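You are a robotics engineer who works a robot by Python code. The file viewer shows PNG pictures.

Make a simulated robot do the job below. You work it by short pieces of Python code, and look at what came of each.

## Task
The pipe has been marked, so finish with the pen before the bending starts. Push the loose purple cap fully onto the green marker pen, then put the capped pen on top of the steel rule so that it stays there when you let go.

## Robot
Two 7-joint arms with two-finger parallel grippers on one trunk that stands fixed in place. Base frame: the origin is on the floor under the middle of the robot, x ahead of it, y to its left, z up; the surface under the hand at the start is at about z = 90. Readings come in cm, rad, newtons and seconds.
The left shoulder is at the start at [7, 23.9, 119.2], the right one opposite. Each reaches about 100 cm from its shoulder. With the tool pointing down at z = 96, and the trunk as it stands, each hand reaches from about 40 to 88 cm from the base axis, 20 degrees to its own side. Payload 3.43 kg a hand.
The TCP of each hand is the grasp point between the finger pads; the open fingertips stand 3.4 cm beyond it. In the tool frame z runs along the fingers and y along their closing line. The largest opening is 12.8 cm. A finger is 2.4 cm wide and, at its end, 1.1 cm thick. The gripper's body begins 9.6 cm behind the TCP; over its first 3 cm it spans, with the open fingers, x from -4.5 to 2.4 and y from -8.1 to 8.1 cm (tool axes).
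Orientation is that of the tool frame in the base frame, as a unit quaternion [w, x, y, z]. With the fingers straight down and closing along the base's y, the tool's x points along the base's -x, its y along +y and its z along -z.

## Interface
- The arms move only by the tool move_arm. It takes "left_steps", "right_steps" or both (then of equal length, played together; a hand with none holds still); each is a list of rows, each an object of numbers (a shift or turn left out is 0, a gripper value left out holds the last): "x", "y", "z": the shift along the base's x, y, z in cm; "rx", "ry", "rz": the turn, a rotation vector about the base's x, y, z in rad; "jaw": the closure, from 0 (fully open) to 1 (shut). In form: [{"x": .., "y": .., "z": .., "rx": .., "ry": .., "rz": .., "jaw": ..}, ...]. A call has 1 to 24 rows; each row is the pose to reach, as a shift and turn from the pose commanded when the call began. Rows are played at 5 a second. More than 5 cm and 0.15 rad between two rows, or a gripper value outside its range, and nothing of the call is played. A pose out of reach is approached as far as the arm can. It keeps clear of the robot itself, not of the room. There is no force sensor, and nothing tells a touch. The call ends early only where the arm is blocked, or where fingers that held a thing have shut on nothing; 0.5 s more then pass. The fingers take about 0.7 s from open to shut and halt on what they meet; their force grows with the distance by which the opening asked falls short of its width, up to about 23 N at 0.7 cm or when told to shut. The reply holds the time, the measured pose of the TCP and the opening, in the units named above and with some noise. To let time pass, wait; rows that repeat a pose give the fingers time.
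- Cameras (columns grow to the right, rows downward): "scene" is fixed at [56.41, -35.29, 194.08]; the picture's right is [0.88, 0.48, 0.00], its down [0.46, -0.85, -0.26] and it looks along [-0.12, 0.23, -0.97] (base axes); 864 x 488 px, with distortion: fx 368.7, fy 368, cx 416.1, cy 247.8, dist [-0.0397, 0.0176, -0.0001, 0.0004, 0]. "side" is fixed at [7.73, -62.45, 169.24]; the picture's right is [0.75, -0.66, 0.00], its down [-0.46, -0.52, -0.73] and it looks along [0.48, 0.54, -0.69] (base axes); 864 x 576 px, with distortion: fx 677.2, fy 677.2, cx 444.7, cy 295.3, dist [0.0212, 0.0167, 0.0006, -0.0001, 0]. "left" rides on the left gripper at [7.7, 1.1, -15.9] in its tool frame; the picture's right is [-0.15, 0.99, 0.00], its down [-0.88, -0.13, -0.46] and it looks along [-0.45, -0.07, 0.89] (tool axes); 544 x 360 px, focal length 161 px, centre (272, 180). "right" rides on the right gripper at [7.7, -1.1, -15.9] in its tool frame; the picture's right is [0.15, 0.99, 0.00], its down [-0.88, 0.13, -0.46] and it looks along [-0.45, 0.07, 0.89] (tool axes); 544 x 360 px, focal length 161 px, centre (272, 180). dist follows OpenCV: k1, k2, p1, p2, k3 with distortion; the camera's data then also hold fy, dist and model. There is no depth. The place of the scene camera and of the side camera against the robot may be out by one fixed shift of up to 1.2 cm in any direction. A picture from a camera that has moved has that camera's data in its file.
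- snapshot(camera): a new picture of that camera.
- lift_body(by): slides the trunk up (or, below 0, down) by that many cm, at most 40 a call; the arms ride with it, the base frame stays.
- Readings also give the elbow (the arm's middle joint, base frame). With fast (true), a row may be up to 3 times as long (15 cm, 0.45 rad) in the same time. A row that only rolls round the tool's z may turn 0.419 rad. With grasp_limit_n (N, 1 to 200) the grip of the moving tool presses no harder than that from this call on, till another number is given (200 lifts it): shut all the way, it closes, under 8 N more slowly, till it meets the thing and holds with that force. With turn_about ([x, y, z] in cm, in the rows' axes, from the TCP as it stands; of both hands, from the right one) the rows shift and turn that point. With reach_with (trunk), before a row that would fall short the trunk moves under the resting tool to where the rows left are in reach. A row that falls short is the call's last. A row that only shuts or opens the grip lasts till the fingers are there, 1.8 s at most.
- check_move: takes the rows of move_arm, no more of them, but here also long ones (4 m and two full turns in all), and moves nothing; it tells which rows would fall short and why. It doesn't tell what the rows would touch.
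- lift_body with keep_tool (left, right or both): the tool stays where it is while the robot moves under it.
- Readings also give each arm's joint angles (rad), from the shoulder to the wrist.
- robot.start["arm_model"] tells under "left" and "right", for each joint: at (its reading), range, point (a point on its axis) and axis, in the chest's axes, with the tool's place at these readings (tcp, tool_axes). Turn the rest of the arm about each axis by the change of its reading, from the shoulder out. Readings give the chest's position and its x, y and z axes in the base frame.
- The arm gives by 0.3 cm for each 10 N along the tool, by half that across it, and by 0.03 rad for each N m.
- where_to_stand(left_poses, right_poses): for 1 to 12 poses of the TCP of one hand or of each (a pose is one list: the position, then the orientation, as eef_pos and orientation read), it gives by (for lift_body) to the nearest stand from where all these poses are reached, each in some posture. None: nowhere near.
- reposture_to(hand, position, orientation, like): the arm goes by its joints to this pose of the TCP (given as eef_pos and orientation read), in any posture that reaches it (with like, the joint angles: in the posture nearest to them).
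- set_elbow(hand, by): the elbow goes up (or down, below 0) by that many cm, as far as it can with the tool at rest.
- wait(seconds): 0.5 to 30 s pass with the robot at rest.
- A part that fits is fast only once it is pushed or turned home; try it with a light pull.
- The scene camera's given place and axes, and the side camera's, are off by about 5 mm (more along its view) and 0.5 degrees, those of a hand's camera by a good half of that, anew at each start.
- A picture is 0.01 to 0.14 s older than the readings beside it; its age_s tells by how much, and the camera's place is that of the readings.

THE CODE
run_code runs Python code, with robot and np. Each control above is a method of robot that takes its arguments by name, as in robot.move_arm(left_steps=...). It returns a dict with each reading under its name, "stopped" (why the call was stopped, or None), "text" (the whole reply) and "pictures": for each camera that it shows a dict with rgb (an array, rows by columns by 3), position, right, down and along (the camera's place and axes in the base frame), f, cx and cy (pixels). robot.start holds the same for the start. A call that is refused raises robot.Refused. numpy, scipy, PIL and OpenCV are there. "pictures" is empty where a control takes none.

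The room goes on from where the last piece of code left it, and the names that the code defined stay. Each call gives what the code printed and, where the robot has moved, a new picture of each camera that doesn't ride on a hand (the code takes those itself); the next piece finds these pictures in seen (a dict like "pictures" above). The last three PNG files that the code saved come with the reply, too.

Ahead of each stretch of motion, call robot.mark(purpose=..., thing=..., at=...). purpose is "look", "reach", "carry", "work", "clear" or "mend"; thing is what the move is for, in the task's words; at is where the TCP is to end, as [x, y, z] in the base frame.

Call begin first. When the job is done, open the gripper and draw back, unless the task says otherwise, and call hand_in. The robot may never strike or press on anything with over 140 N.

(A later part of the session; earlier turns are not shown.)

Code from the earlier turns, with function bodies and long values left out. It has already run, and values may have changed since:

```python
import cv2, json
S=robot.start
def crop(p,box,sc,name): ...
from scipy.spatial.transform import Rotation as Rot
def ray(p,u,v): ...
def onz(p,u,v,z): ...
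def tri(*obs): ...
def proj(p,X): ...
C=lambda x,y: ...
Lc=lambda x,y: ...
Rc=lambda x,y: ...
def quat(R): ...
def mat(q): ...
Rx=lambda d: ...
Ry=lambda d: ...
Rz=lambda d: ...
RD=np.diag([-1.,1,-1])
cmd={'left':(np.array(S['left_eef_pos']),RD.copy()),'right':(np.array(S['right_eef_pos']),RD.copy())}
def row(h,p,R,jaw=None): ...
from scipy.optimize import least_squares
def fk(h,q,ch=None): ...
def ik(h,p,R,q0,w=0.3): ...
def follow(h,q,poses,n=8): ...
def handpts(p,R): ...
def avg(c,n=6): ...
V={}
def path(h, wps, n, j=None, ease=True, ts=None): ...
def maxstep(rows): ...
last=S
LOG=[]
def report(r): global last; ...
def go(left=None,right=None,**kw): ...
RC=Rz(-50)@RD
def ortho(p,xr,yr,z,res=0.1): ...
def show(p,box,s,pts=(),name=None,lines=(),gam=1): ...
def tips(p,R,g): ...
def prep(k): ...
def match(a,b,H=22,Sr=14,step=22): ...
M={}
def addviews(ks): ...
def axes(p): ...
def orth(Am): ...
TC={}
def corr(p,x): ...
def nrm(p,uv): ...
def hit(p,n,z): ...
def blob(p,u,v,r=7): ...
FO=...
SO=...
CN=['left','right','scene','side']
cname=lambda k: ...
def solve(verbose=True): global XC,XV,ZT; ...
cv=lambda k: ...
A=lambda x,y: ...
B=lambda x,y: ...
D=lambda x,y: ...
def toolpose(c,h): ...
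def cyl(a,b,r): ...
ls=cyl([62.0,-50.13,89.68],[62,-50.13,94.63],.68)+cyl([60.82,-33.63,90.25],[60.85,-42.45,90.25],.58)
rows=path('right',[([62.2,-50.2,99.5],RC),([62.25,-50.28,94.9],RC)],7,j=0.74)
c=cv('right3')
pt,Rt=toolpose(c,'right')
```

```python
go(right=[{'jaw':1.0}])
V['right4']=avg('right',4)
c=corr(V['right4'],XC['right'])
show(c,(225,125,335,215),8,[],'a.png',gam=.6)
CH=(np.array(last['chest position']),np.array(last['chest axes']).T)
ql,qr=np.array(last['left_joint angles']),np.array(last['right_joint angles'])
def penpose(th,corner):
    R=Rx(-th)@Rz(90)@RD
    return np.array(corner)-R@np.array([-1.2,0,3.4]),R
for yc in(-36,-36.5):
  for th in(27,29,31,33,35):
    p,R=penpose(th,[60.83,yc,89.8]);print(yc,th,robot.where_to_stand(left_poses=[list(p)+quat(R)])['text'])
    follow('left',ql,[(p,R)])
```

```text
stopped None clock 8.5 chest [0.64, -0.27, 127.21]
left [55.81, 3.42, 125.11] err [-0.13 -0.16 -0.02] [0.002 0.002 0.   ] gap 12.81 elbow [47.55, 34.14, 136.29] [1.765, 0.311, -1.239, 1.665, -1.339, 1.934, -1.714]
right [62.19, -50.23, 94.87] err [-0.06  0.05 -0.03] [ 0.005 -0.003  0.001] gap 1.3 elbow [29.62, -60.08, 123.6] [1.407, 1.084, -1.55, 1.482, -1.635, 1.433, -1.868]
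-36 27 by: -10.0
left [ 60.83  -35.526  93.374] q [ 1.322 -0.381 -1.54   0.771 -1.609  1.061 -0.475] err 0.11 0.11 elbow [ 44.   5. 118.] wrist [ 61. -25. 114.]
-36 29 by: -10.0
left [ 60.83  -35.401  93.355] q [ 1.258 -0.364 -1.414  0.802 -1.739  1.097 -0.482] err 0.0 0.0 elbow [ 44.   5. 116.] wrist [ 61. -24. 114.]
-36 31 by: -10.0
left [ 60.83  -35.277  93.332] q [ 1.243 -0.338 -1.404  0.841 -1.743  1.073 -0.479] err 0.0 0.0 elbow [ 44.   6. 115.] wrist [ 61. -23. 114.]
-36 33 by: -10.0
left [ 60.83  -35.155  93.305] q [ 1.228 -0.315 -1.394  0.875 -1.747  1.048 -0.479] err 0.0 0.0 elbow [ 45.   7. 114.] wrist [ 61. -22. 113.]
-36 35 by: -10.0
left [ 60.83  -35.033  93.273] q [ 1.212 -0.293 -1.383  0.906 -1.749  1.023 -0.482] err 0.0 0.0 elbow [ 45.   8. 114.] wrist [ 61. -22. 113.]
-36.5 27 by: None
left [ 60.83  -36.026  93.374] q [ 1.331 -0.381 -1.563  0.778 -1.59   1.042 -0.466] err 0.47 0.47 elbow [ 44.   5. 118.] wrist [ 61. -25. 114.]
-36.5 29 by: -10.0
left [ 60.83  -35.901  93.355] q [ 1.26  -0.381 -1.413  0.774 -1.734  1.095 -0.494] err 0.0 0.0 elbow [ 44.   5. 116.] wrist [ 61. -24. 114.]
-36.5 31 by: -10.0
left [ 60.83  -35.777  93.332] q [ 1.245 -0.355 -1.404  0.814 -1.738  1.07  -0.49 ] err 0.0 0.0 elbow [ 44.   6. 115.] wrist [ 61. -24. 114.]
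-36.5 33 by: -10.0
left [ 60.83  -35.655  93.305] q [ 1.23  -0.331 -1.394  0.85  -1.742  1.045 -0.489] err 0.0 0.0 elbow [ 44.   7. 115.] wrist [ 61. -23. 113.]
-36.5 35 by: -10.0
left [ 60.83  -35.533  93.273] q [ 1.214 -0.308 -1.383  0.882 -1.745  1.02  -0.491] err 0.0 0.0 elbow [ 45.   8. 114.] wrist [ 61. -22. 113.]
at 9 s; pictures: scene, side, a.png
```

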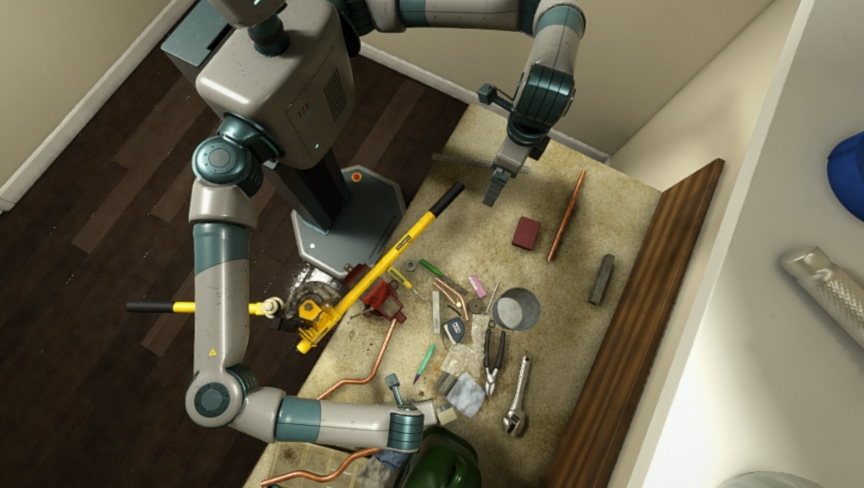

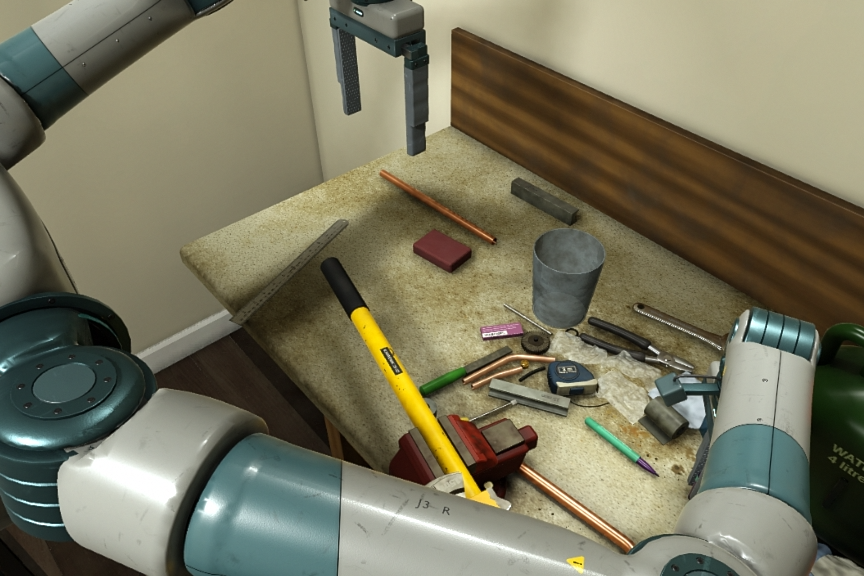

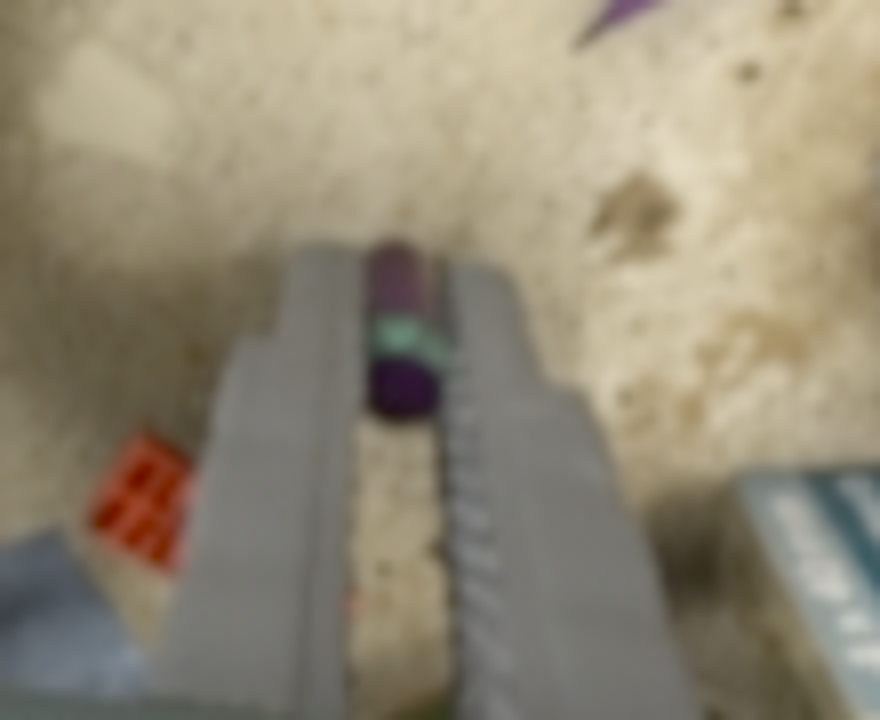

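```python
RM=Rx(60)@Rz(-90)@RD;PM=np.array([57,-51,115.])
rr=path('right',[([61.8,-50.2,102],RC),([59,-50.5,111],Rx(28)@Rz(-70)@RD),(PM,RM)],20)
print(maxstep(rr))
for yc in(-36,-36.4):
  for th in(28,30,32,34):
    p,R=penpose(th,[60.83,yc,89.7])
    ll=path('left',[([59.5,-24,112],Rx(-th*.75)@Rz(75)@RD),(p+[0,1,4.5],R)],20,j=0.7)
    print(yc,th,maxstep(ll),robot.check_move(left_steps=ll+[row('left',p+[0,0,2],R),row('left',p,R)],right_steps=rr+[rr[-1]]*2)['text'])
follow('right',qr,[([61.8,-50.2,102],RC),([59,-50.5,111],Rx(28)@Rz(-70)@RD),(PM,RM)])
s2,c2=cv('side2'),cv('scene2')
print('tin rim centre',tri((s2,569,249),(c2,516,309)),'tape',tri((s2,568,369),(c2,456,327)),'vise',tri((s2,531,432),(c2,403,320)))
```

```text
(np.float64(2.61), np.float64(0.107))
-36 28 (np.float64(3.75), np.float64(0.13)) every row is in reach
-36 30 (np.float64(3.77), np.float64(0.13)) every row is in reach
-36 32 (np.float64(3.78), np.float64(0.131)) every row is in reach
-36 34 (np.float64(3.8), np.float64(0.131)) every row is in reach
-36.4 28 (np.float64(3.76), np.float64(0.131)) every row is in reach
-36.4 30 (np.float64(3.78), np.float64(0.131)) every row is in reach
-36.4 32 (np.float64(3.79), np.float64(0.131)) every row is in reach
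-36.4 34 (np.float64(3.8), np.float64(0.132)) every row is in reach
right [ 61.8 -50.2 102. ] q [ 1.508  1.091 -1.521  1.505 -1.601  1.565 -1.856] err 0.0 0.0 elbow [ 30. -61. 126.] wrist [ 62. -50. 126.]
right [ 59.  -50.5 111. ] q [ 1.534  1.2   -1.383  1.345 -1.136  1.635 -1.728] err 0.0 0.0 elbow [ 26. -63. 127.] wrist [ 59. -62. 132.]
right [ 57. -51. 115.] q [ 1.41   1.233 -1.329  1.103 -0.611  1.719 -1.591] err 0.0 0.0 elbow [ 24. -64. 125.] wrist [ 57. -71. 127.]
tin rim centre (array([ 74.018, -17.021, 103.53 ]), [0.08, 0.08]) tape (array([ 64.   , -27.009,  92.751]), [0.11, 0.11]) vise (array([ 50.678, -32.094,  95.148]), [0.1, 0.1])
at 9 s; pictures: scene, side
```

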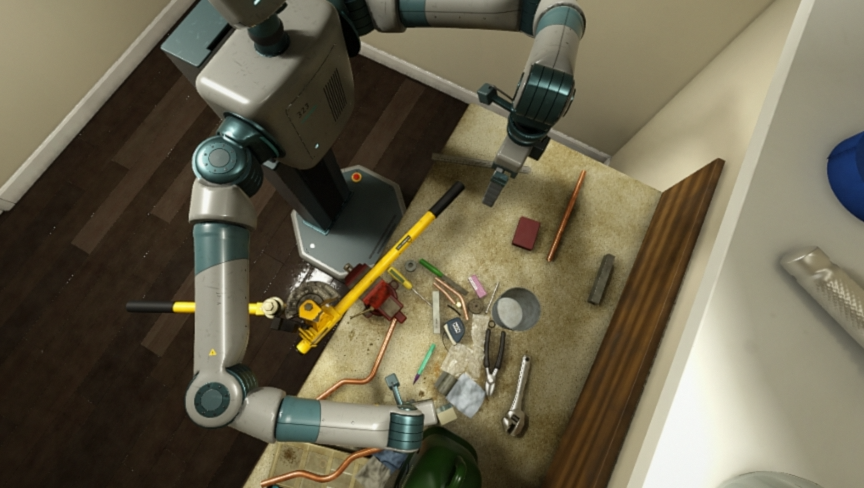

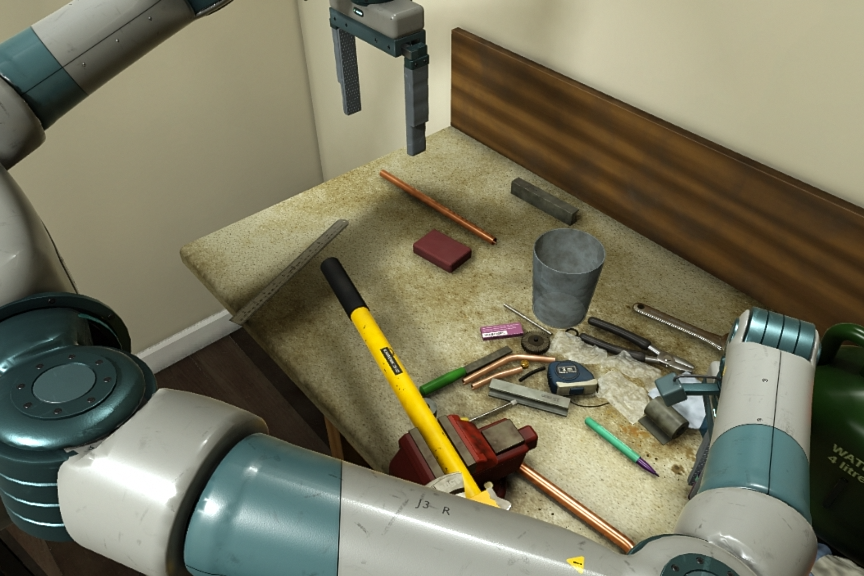

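```python
PG,RG=penpose(29,[60.83,-36.2,89.8])
ll=path('left',[([59.5,-24,112],Rx(-22)@Rz(75)@RD),(PG+[0,.6,4],RG)],20,j=0.72)
robot.mark(purpose='reach',thing='green marker pen',at=[float(a) for a in PG])
go(left=ll,right=rr)
for c in CN:V[c+'5']=avg(c,5)
addviews(['left5']);solve()
c=cv('left5');pt,Rt=toolpose(c,'left');print(pt,pt-cmd['left'][0])
show(c,(0,0,544,360),2.5,tips(pt,Rt,last['left_finger_gap']),'a.png',ls[2:])
crop(V['right5'],(0,0,544,360),2,'b.png')
```

```text
stopped None clock 13.8 chest [0.6, -0.25, 127.25]
left [60.59, -35.12, 97.39] err [-0.24  -0.119  0.035] [ 0.     0.003 -0.001] gap 3.58 elbow [46.33, 7.17, 121.67] [1.428, -0.323, -1.616, 0.908, -1.494, 1.009, -0.394]
right [56.94, -50.95, 114.91] err [-0.06  0.05 -0.09] [-0.003 -0.     0.003] gap 1.23 elbow [23.72, -63.54, 125.2] [1.415, 1.248, -1.33, 1.133, -0.611, 1.712, -1.583]
{'left': array([ 0.086, -0.05 ,  0.234,  0.002,  0.002,  0.001]), 'right': array([-0.399,  0.159, -0.152, -0.005, -0.001, -0.002]), 'scene': array([ 0.508,  0.847,  0.257, -0.002, -0.006, -0.002]), 'side': array([ 0.489,  0.5  ,  0.656, -0.004,  0.004,  0.001])}
{'left0': array([ 0.009,  0.067, -0.101, -0.001,  0.001, -0.   ]), 'right0': array([-0.12 , -0.083, -0.098,  0.001,  0.001,  0.   ]), 'left1': array([-0.002, -0.012,  0.02 , -0.001, -0.002, -0.   ]), 'right1': array([-0.002,  0.057, -0.076, -0.   , -0.001, -0.001]), 'right2': array([ 0.093, -0.007,  0.088,  0.   , -0.   ,  0.   ]), 'right3': array([ 0.057, -0.075,  0.174,  0.001, -0.   ,  0.   ]), 'left5': array([ 0.07 ,  0.042, -0.039,  0.   ,  0.   ,  0.002])}
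ZT
89.65143163051917
0.05924734430759606
[  1.13    2.184 -10.241   2.887   5.265]
0.3157438686023612 [-0.7 -0.8  1.2 -0.2  1.6  0.4  0.5 -0.6 -0.1  0.6 -0.1  0.6 -0.8 -0.5
 -1.2 -0.8  0.6  1.   0.2  1.   0.6 -1.1  0.8  0.5 -1.   0.6 -0.8  1.1
 -0.1 -0.5  0.2 -1.1]
[ 60.685 -35.238  97.393] [-0.145 -0.237  0.037]
at 14 s; pictures: scene, side, a.png, b.png
```

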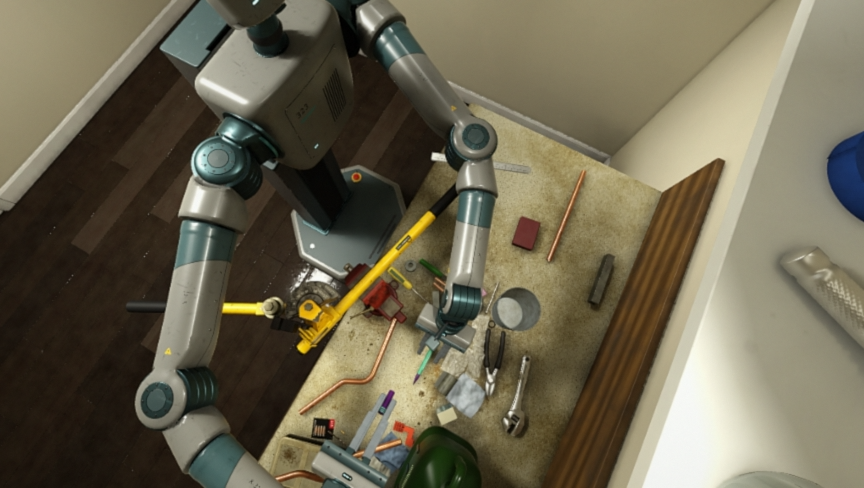

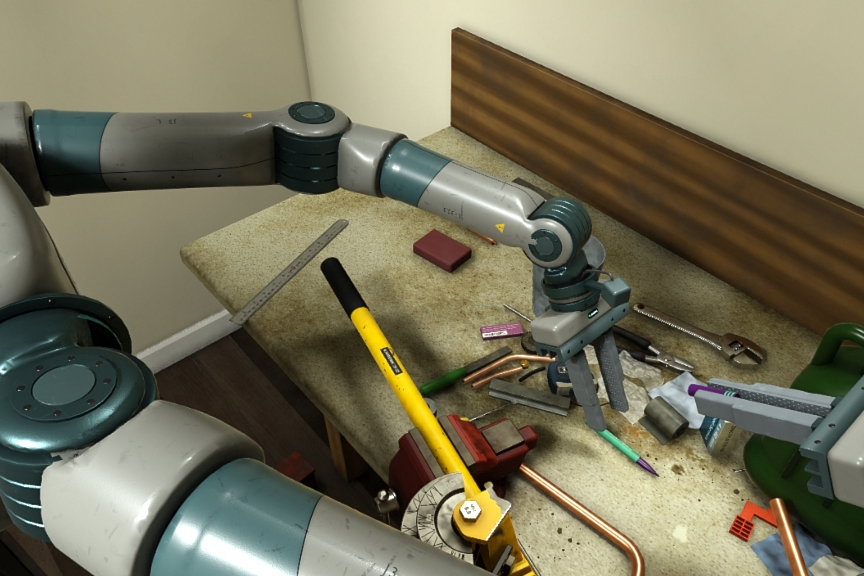

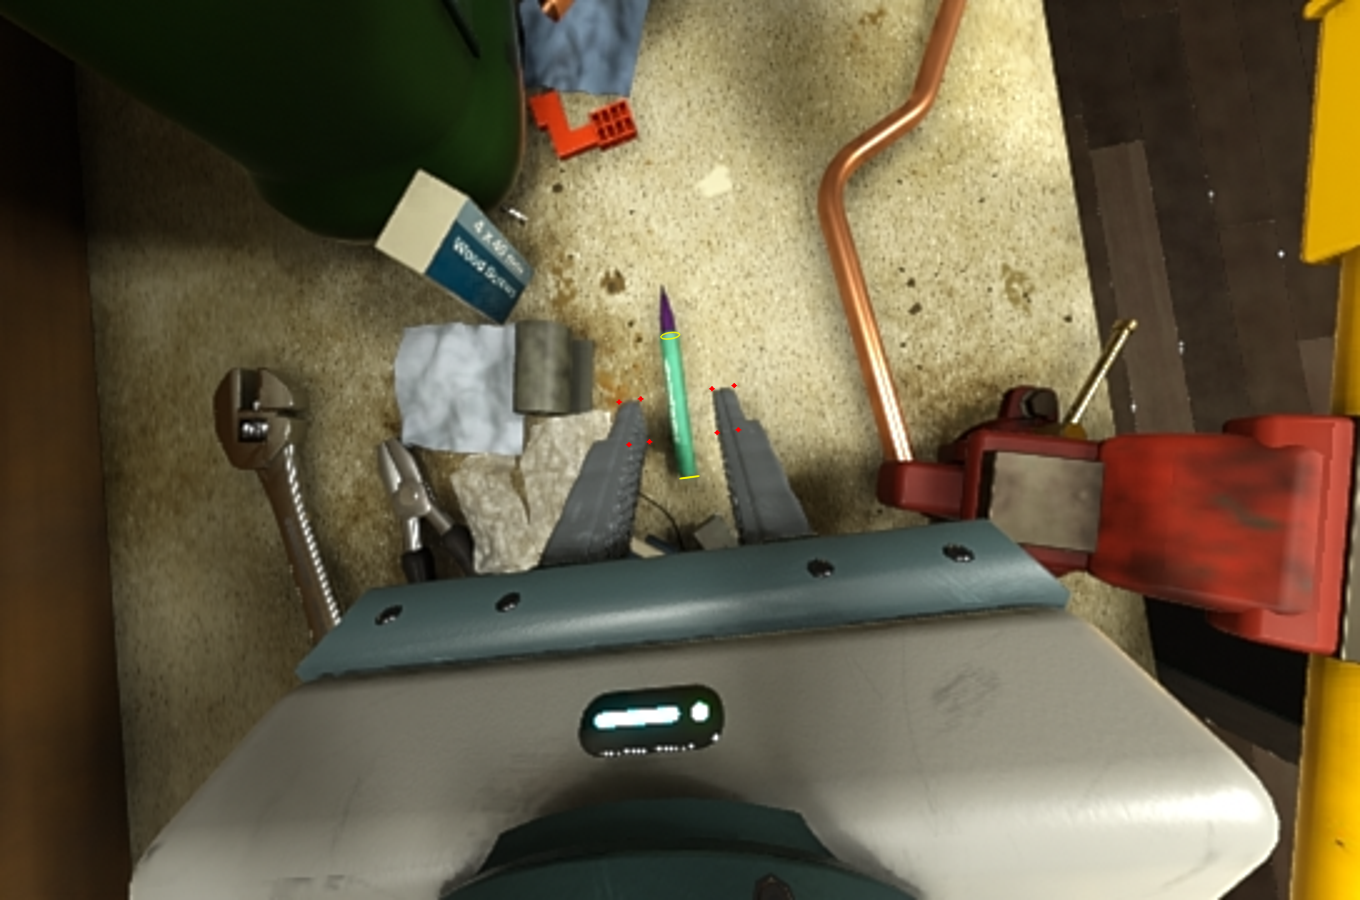

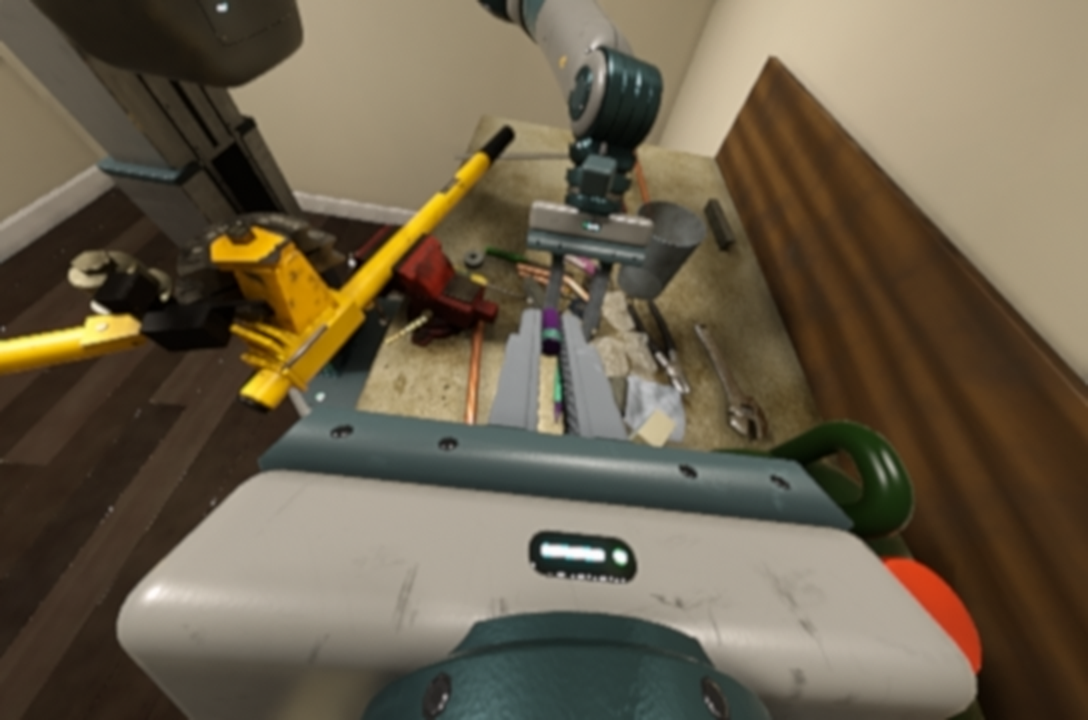

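```python
def padlines(p,R,g):
    return [[np.array(p)+R@np.array([x,sy*g/2,z]) for x,z in((-1.2,-3),(-1.2,3.4),(1.2,3.4),(1.2,-3))] for sy in(-1,1)]
show(cv('side5'),(560,360,680,485),8,tips(pt,Rt,3.58),'a.png',padlines(pt,Rt,3.58))
show(cv('left5'),(225,105,325,205),10,[],'b.png',ls[2:])
prr,Rrr=toolpose(cv('right5'),'right');print(prr)
show(cv('side5'),(675,365,775,435),11,[],'c.png',cyl(prr+Rrr[:,2]*.3,prr+Rrr[:,2]*5.28,.68)+padlines(prr,Rrr,1.25))
def green(p):
    a=p['f32']+4;return (a[...,1]-a[...,0])/(a[...,1]+a[...,0])
def purple(p):
    a=p['f32']+10;return (a[...,2]-a[...,1])/(a[...,1]+a[...,2])
from scipy.ndimage import map_coordinates
def centres(p,img,a,b,n,hw):
    ua,ub=proj(p,[a,b]);d=(ub-ua)/np.linalg.norm(ub-ua);nn=np.array([-d[1],d[0]]);t=np.arange(-hw,hw+.01,.1);o=[]
    for s in np.linspace(0,1,n):
        c=ua+(ub-ua)*s;q=c+t[:,None]*nn;v=map_coordinates(img,[q[:,1],q[:,0]],order=1)
        th=(v.max()+max(v[0],v[-1]))/2;i=np.where(v>th)[0]
        if len(i):o.append(np.r_[c+nn*(t[i[0]]+t[i[-1]])/2,t[i[-1]]-t[i[0]]])
    return np.array(o)
c=cv('left5')
for u in centres(c,green(c),[60.83,-33.9,90.23],[60.83,-42,90.23],15,8):
    X=onz(c,u[0],u[1],ZT+.58);print(X,round(u[2]/161*((X-c['position'])@c['along']),2))
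```

```text
[ 56.813 -51.008 114.987]
[ 60.86  -33.9    90.231] 0.98
[ 60.906 -34.472  90.231] 1.04
[ 60.922 -35.044  90.231] 1.13
[ 60.968 -35.618  90.231] 1.19
[ 60.968 -36.193  90.231] 1.26
[ 60.761 -36.768  90.231] 0.84
[ 60.884 -37.346  90.231] 1.09
[ 60.815 -37.923  90.231] 0.92
[ 60.768 -38.502  90.231] 0.86
[ 60.807 -39.082  90.231] 0.91
[ 60.791 -39.663  90.231] 0.91
[ 60.745 -40.245  90.231] 0.82
[ 60.814 -40.829  90.231] 0.96
[ 60.907 -41.415  90.231] 1.08
[ 60.9   -42.001  90.231] 1.1
at 14 s; pictures: a.png, b.png, c.png
```

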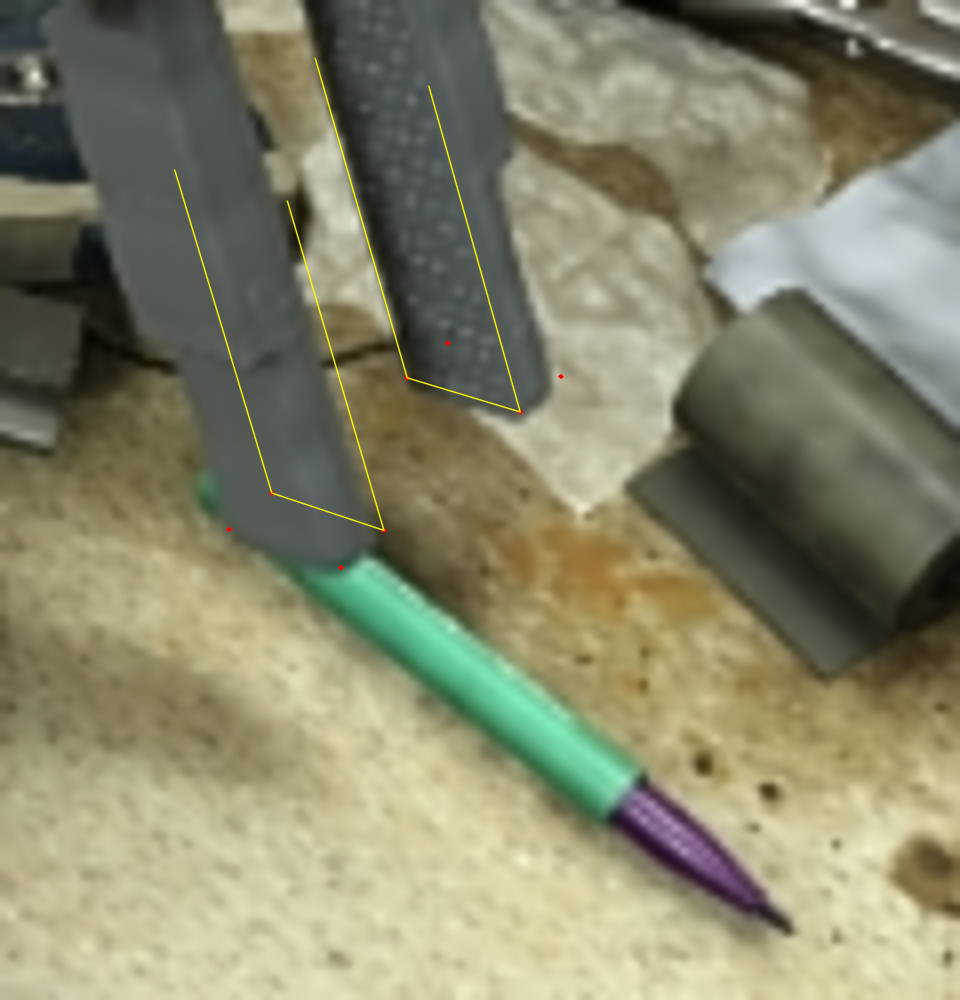

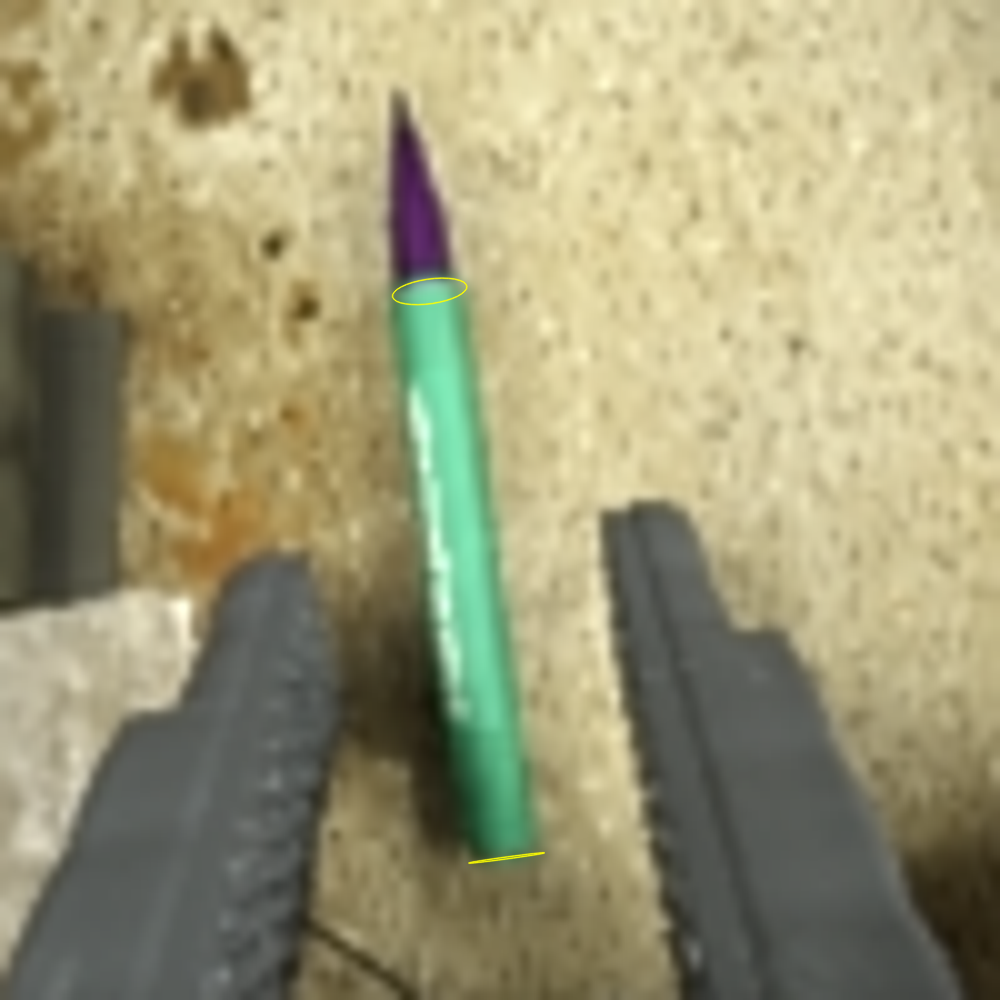

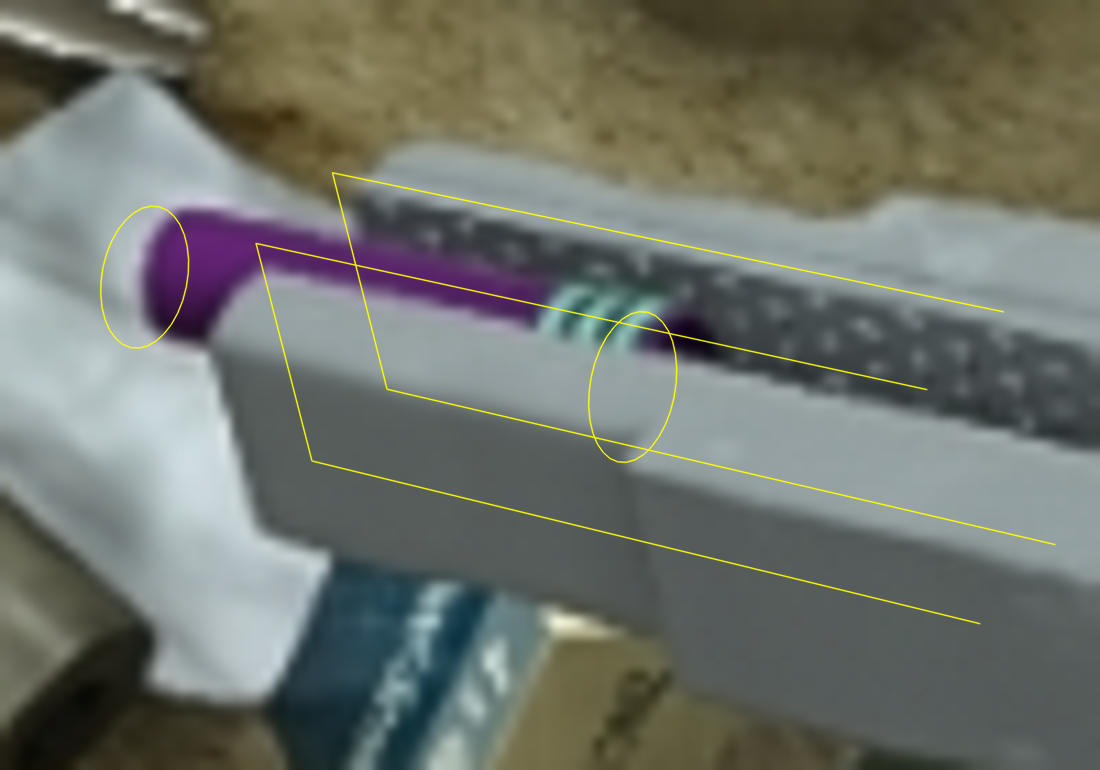

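```python
PG,RG=penpose(29,[61.04,-36.05,89.72])
rows=path('left',[(PG,RG)],5,j=0.79)
print(robot.check_move(left_steps=rows)['text'])
go(left=rows)
for c in('left','side'):V[c+'6']=avg(c,5)
addviews(['left6']);solve(False)
c=cv('left6');pt,Rt=toolpose(c,'left');g=last['left_finger_gap'];print(pt,pt-cmd['left'][0],'corner',pt+Rt@[-1.2,0,3.4],ZT)
show(cv('side6'),(560,370,680,495),8,[],'a.png',padlines(pt,Rt,g))
show(c,(225,95,325,195),10,[],'b.png',padlines(pt,Rt,g))
```

```text
every row is in reach
stopped None clock 15.2 chest [0.43, -0.28, 127.31]
left [60.85, -35.51, 93.62] err [-0.19  -0.059  0.345] [ 0.001  0.001 -0.002] gap 2.6 elbow [45.19, 5.68, 119.34] [1.365, -0.356, -1.632, 0.817, -1.501, 0.983, -0.463]
right [56.9, -50.92, 114.94] err [-0.1   0.08 -0.06] [-0.003  0.002  0.005] gap 1.23 elbow [23.72, -63.54, 125.2] [1.415, 1.248, -1.33, 1.131, -0.611, 1.712, -1.583]
[ 60.941 -35.61   93.613] [-0.099 -0.159  0.338] corner [ 60.932 -36.206  90.057] 89.64574573080532
at 15 s; pictures: scene, side, a.png, b.png
```

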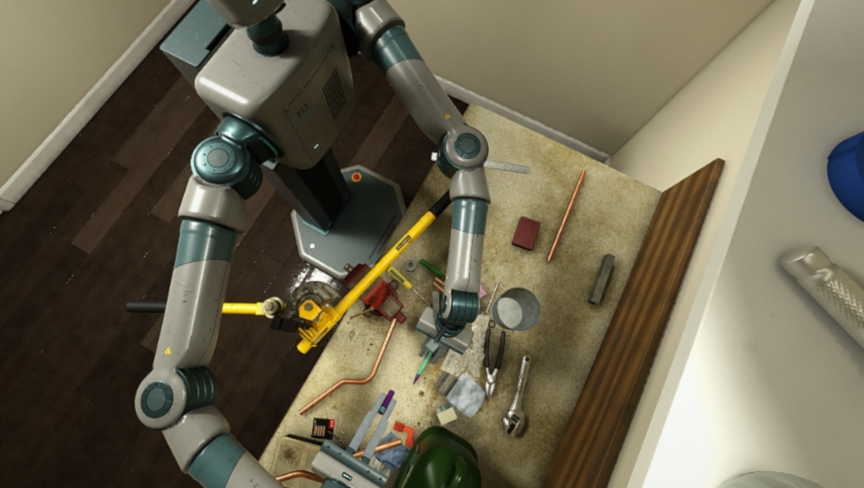

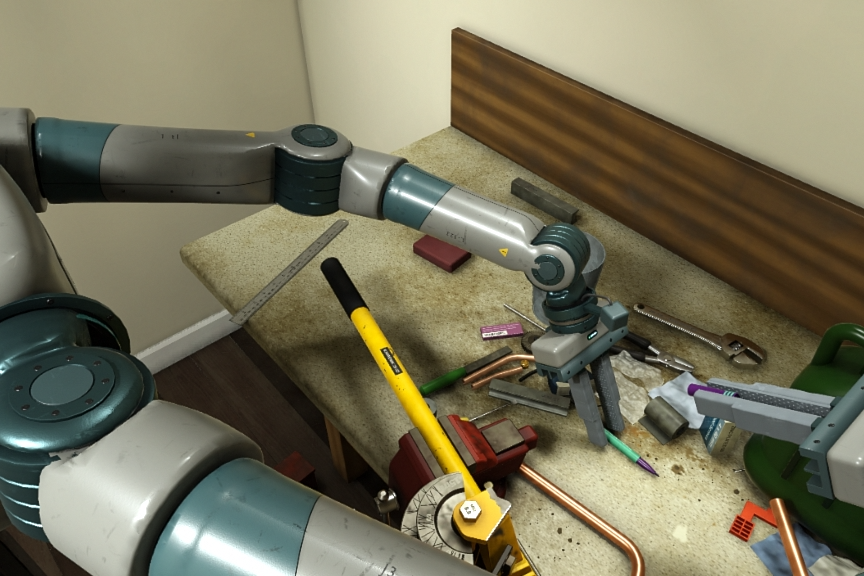

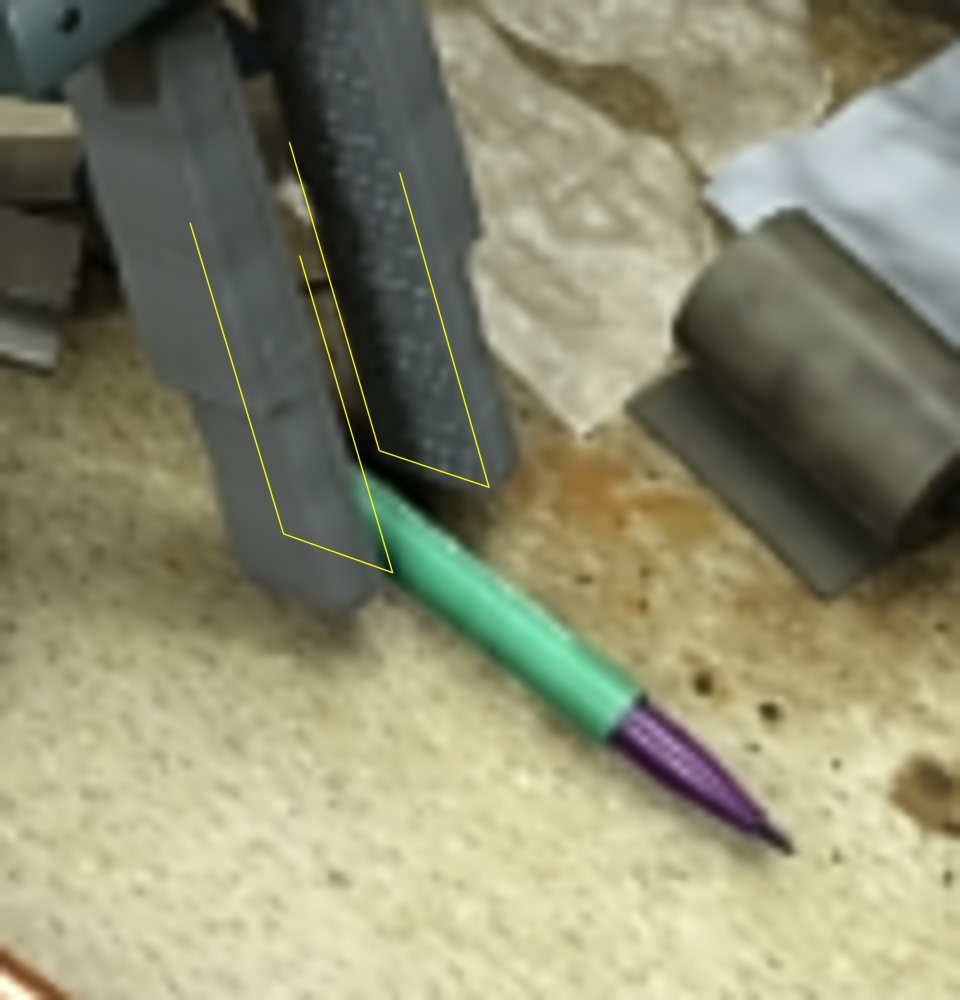

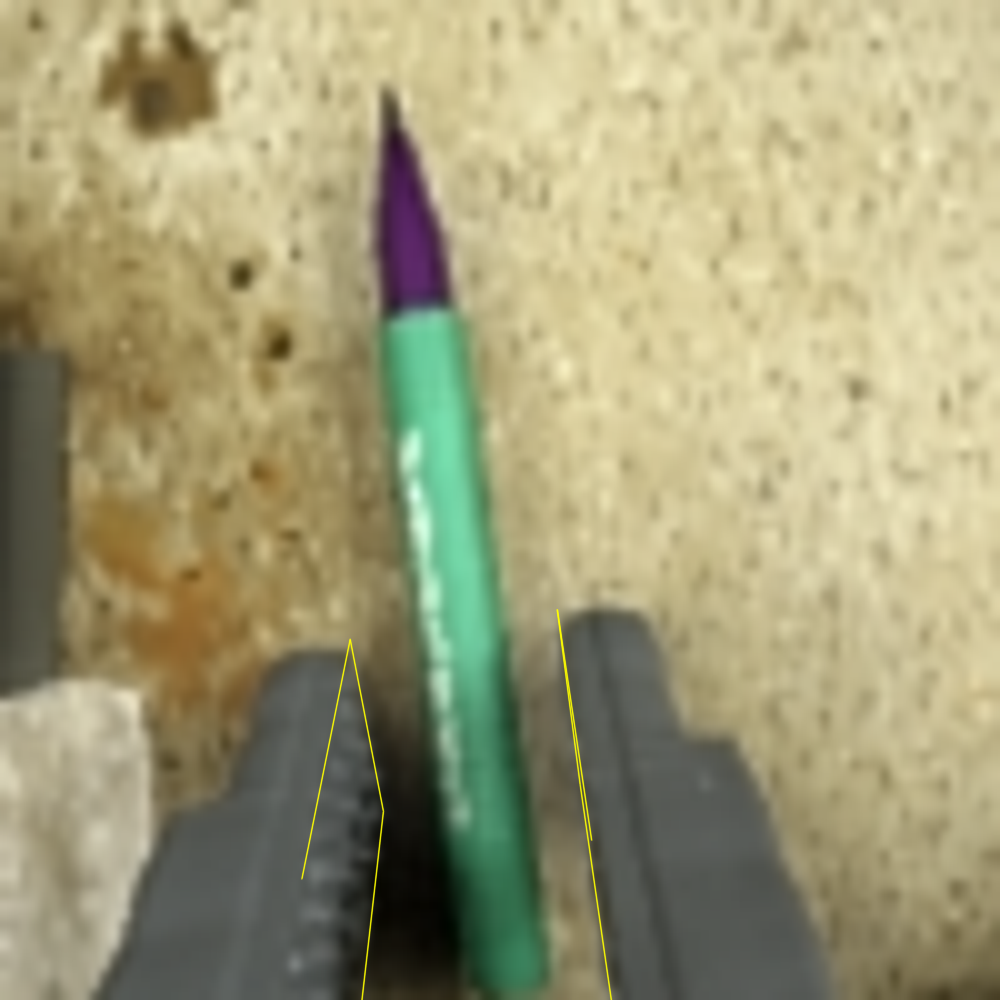

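```python
for r in [S]+LOG:
    ch=(np.array(r['chest position']),np.array(r['chest axes']).T)
    print(r['clock'],r['chest position'],r['chest axes'][2],[(fk(h,np.array(r[h+'_joint angles']),ch)[0]-r[h+'_eef_pos']).round(2) for h in('left','right')])
def shift(a,b,box):
    f=lambda p:p['f32'][box[1]:box[3],box[0]:box[2]].mean(2)
    w=np.eye(2,3,dtype=np.float32);cc,w=cv2.findTransformECC(f(a),f(b),w,cv2.MOTION_TRANSLATION,(3,100,1e-6));return w[:,2],round(cc,3)
print('shoulder',shift(V['side5'],V['side6'],(10,340,130,430)),'rhand',shift(V['side5'],V['side6'],(805,400,860,490)),'chest',shift(V['scene5'],V['scene6'],(215,60,340,160)),'bench',shift(V['side5'],V['side6'],(700,480,800,570)))
print('tin',shift(V['scene2'],V['scene6'],(493,283,545,335)),'tape',shift(V['side2'],V['side6'],(490,380,545,410)))
show(cv('left6'),(0,0,544,360),2.5,[],'a.png')
V['right6']=avg('right',4)
show(cv('right6'),(240,70,370,200),8,[],'b.png')
```

```text
0.0 [0.61, 0.06, 119.29] [0.005, 0.0001, 1.0] [array([-0.65,  0.08,  0.46]), array([-0.51,  0.18,  0.58])]
1.6 [0.75, -0.06, 126.98] [0.0054, 0.0001, 1.0] [array([-0.49, -0.1 ,  0.21]), array([-0.54,  0.06,  0.23])]
6.1 [0.55, -0.12, 127.01] [0.0043, -0.0015, 1.0] [array([-0.51,  0.06,  0.33]), array([-0.48,  0.06,  0.2 ])]
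8.0 [0.66, -0.26, 127.21] [0.0043, -0.0016, 1.0] [array([-0.38, -0.01,  0.4 ]), array([-0.25,  0.06,  0.56])]
8.5 [0.64, -0.27, 127.21] [0.0042, -0.0017, 1.0] [array([-0.39, -0.01,  0.4 ]), array([-0.37, -0.13,  0.48])]
13.8 [0.6, -0.25, 127.25] [0.0041, -0.0032, 1.0] [array([-0.29,  0.09,  0.32]), array([-0.52,  0.16,  0.37])]
15.2 [0.43, -0.28, 127.31] [0.0034, -0.0028, 1.0] [array([-0.35,  0.1 ,  0.3 ]), array([-0.61,  0.04,  0.46])]
Traceback (most recent call last):
  File "code17", line 8, in <module>
    print('shoulder',shift(V['side5'],V['side6'],(10,340,130,430)),'rhand',shift(V['side5'],V['side6'],(805,400,860,490)),'chest',shift(V['scene5'],V['scene6'],(215,60,340,160)),'bench',shift(V['side5'],V['side6'],(700,480,800,570)))
                                                                                                                                                    ~^^^^^^^^^^
KeyError: 'scene6'
at 15 s; pictures: none, as the robot has not moved
```

```python
V['scene6']=avg('scene',4)
print('shoulder',shift(V['side5'],V['side6'],(10,340,130,430)),'rhand',shift(V['side5'],V['side6'],(805,400,860,490)),'chest',shift(V['scene5'],V['scene6'],(215,60,340,160)),'bench',shift(V['side5'],V['side6'],(700,480,800,570)))
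print('tin',shift(V['scene2'],V['scene6'],(493,283,545,335)),'tape',shift(V['side2'],V['side6'],(490,380,545,410)))
show(cv('left6'),(0,0,544,360),2.5,[],'a.png')
V['right6']=avg('right',4)
show(cv('right6'),(240,70,370,200),8,[],'b.png')
show(cv('side6'),(500,260,680,470),5,[],'c.png')
```

```text
shoulder (array([-1.665, -0.194], dtype=float32), 0.998) rhand (array([-0.591, -0.207], dtype=float32), 0.998) chest (array([-0.181, -0.46 ], dtype=float32), 0.994) bench (array([0.003, 0.013], dtype=float32), 1.0)
tin (array([-0.052,  0.084], dtype=float32), 0.987) tape (array([ 0.411, -0.017], dtype=float32), 0.366)
at 15 s; pictures: a.png, b.png, c.png
```

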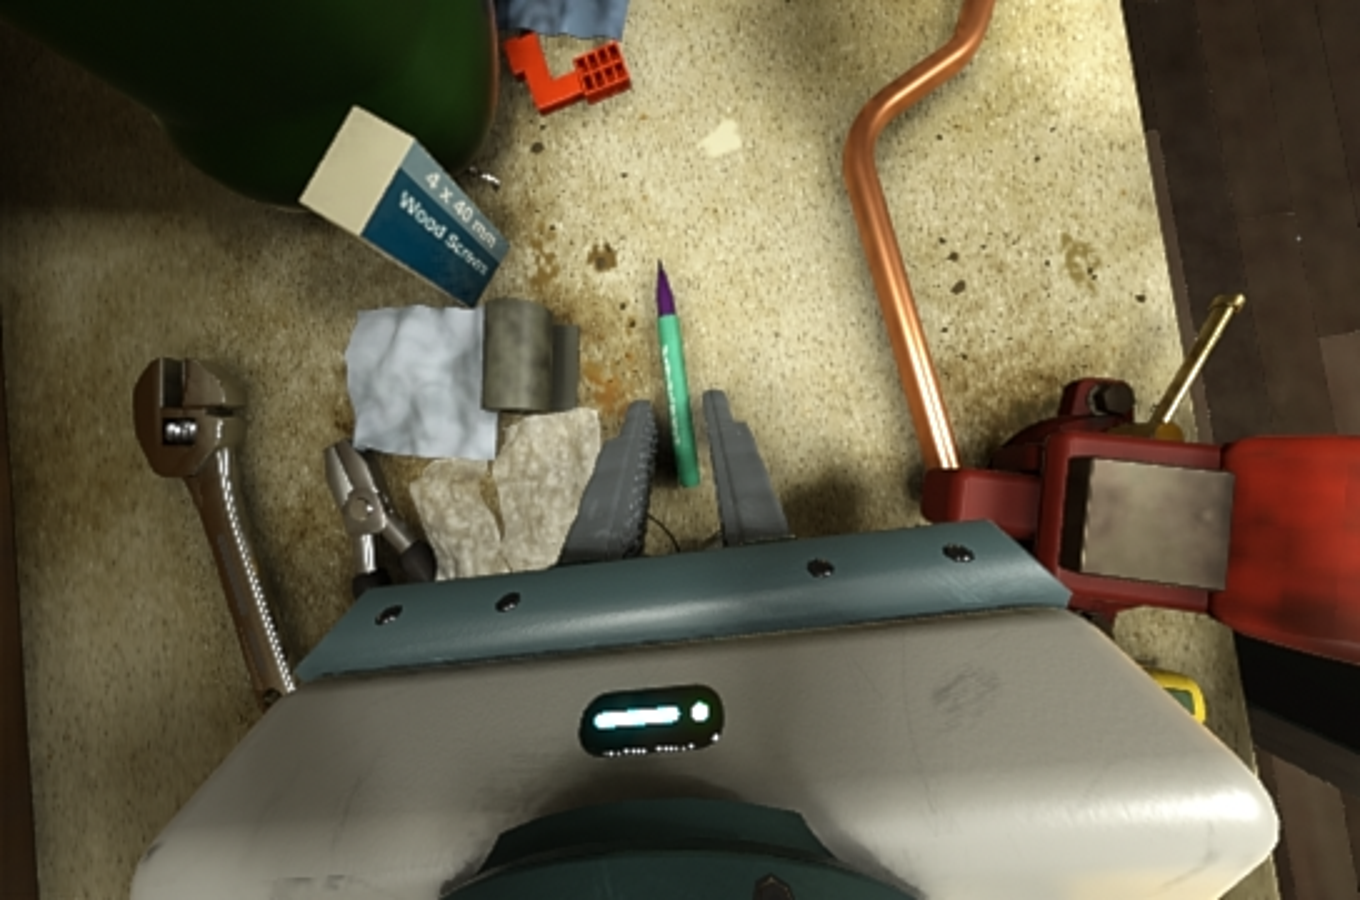

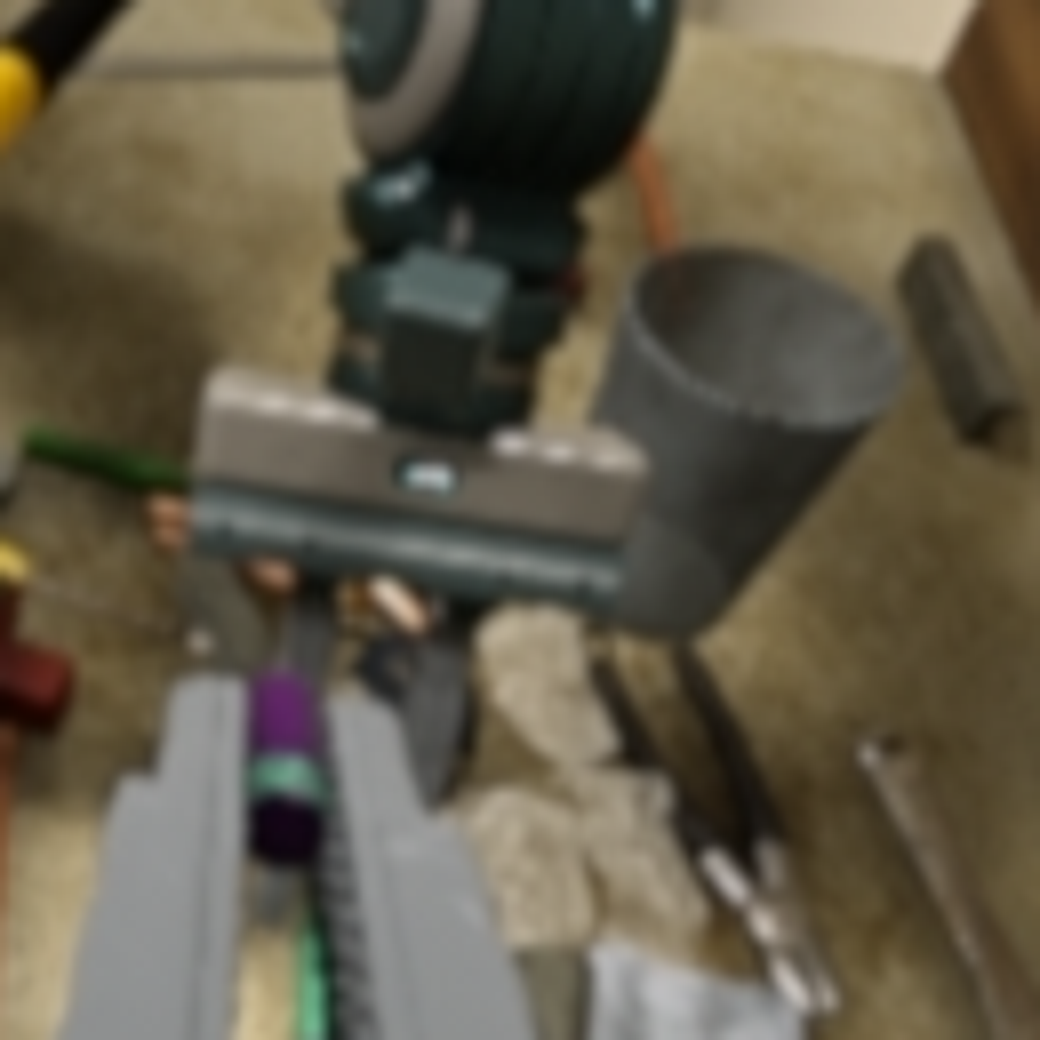

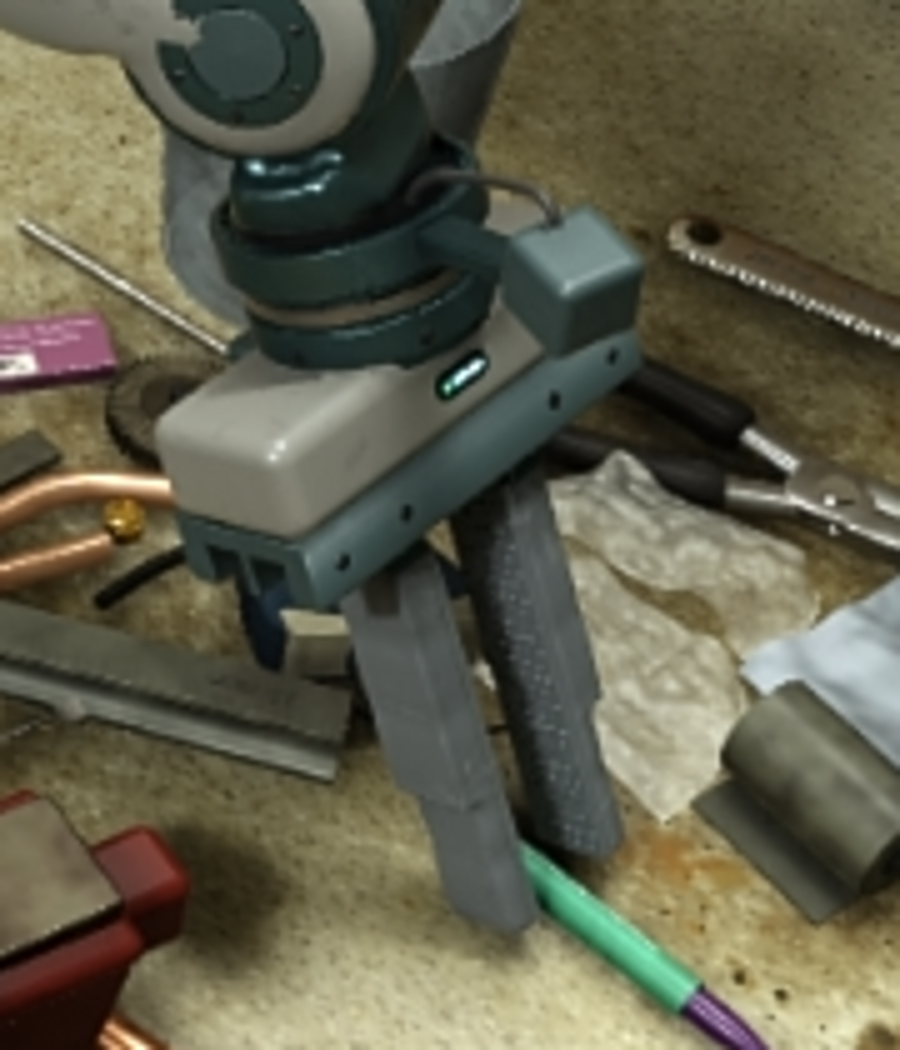

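```python
go(left=[{'x':-0.05,'z':0.32,'jaw':0.82},{'x':-0.05,'z':0.32,'jaw':1.0}])
for c in('left','side'):V[c+'7']=avg(c,4)
addviews(['left7']);solve(False)
c=cv('left7');pt,Rt=toolpose(c,'left');g=last['left_finger_gap'];print(pt,pt-cmd['left'][0],'corner',pt+Rt@[-1.2,0,3.4],ZT,last['chest axes'])
show(cv('side7'),(560,370,680,495),8,[],'a.png',padlines(pt,Rt,g))
show(c,(225,95,325,205),9,[],'b.png')
```

```text
stopped None clock 16.1 chest [0.47, -0.44, 127.42]
left [60.8, -35.6, 93.6] err [-0.19  -0.149  0.005] [ 0.003  0.002 -0.003] gap 1.01 elbow [44.89, 6.03, 119.48] [1.368, -0.356, -1.635, 0.826, -1.501, 0.983, -0.454]
right [56.93, -50.99, 114.91] err [-0.07  0.01 -0.09] [-0.005  0.001  0.004] gap 1.23 elbow [23.72, -63.54, 125.2] [1.417, 1.248, -1.33, 1.133, -0.611, 1.712, -1.581]
[ 60.814 -35.697  93.624] [-0.176 -0.246  0.028] corner [ 60.801 -36.286  90.066] 89.6351723302611 [[1.0, -0.0002, -0.004], [0.0002, 1.0, 0.0034], [0.004, -0.0034, 1.0]]
at 16 s; pictures: scene, side, a.png, b.png
```

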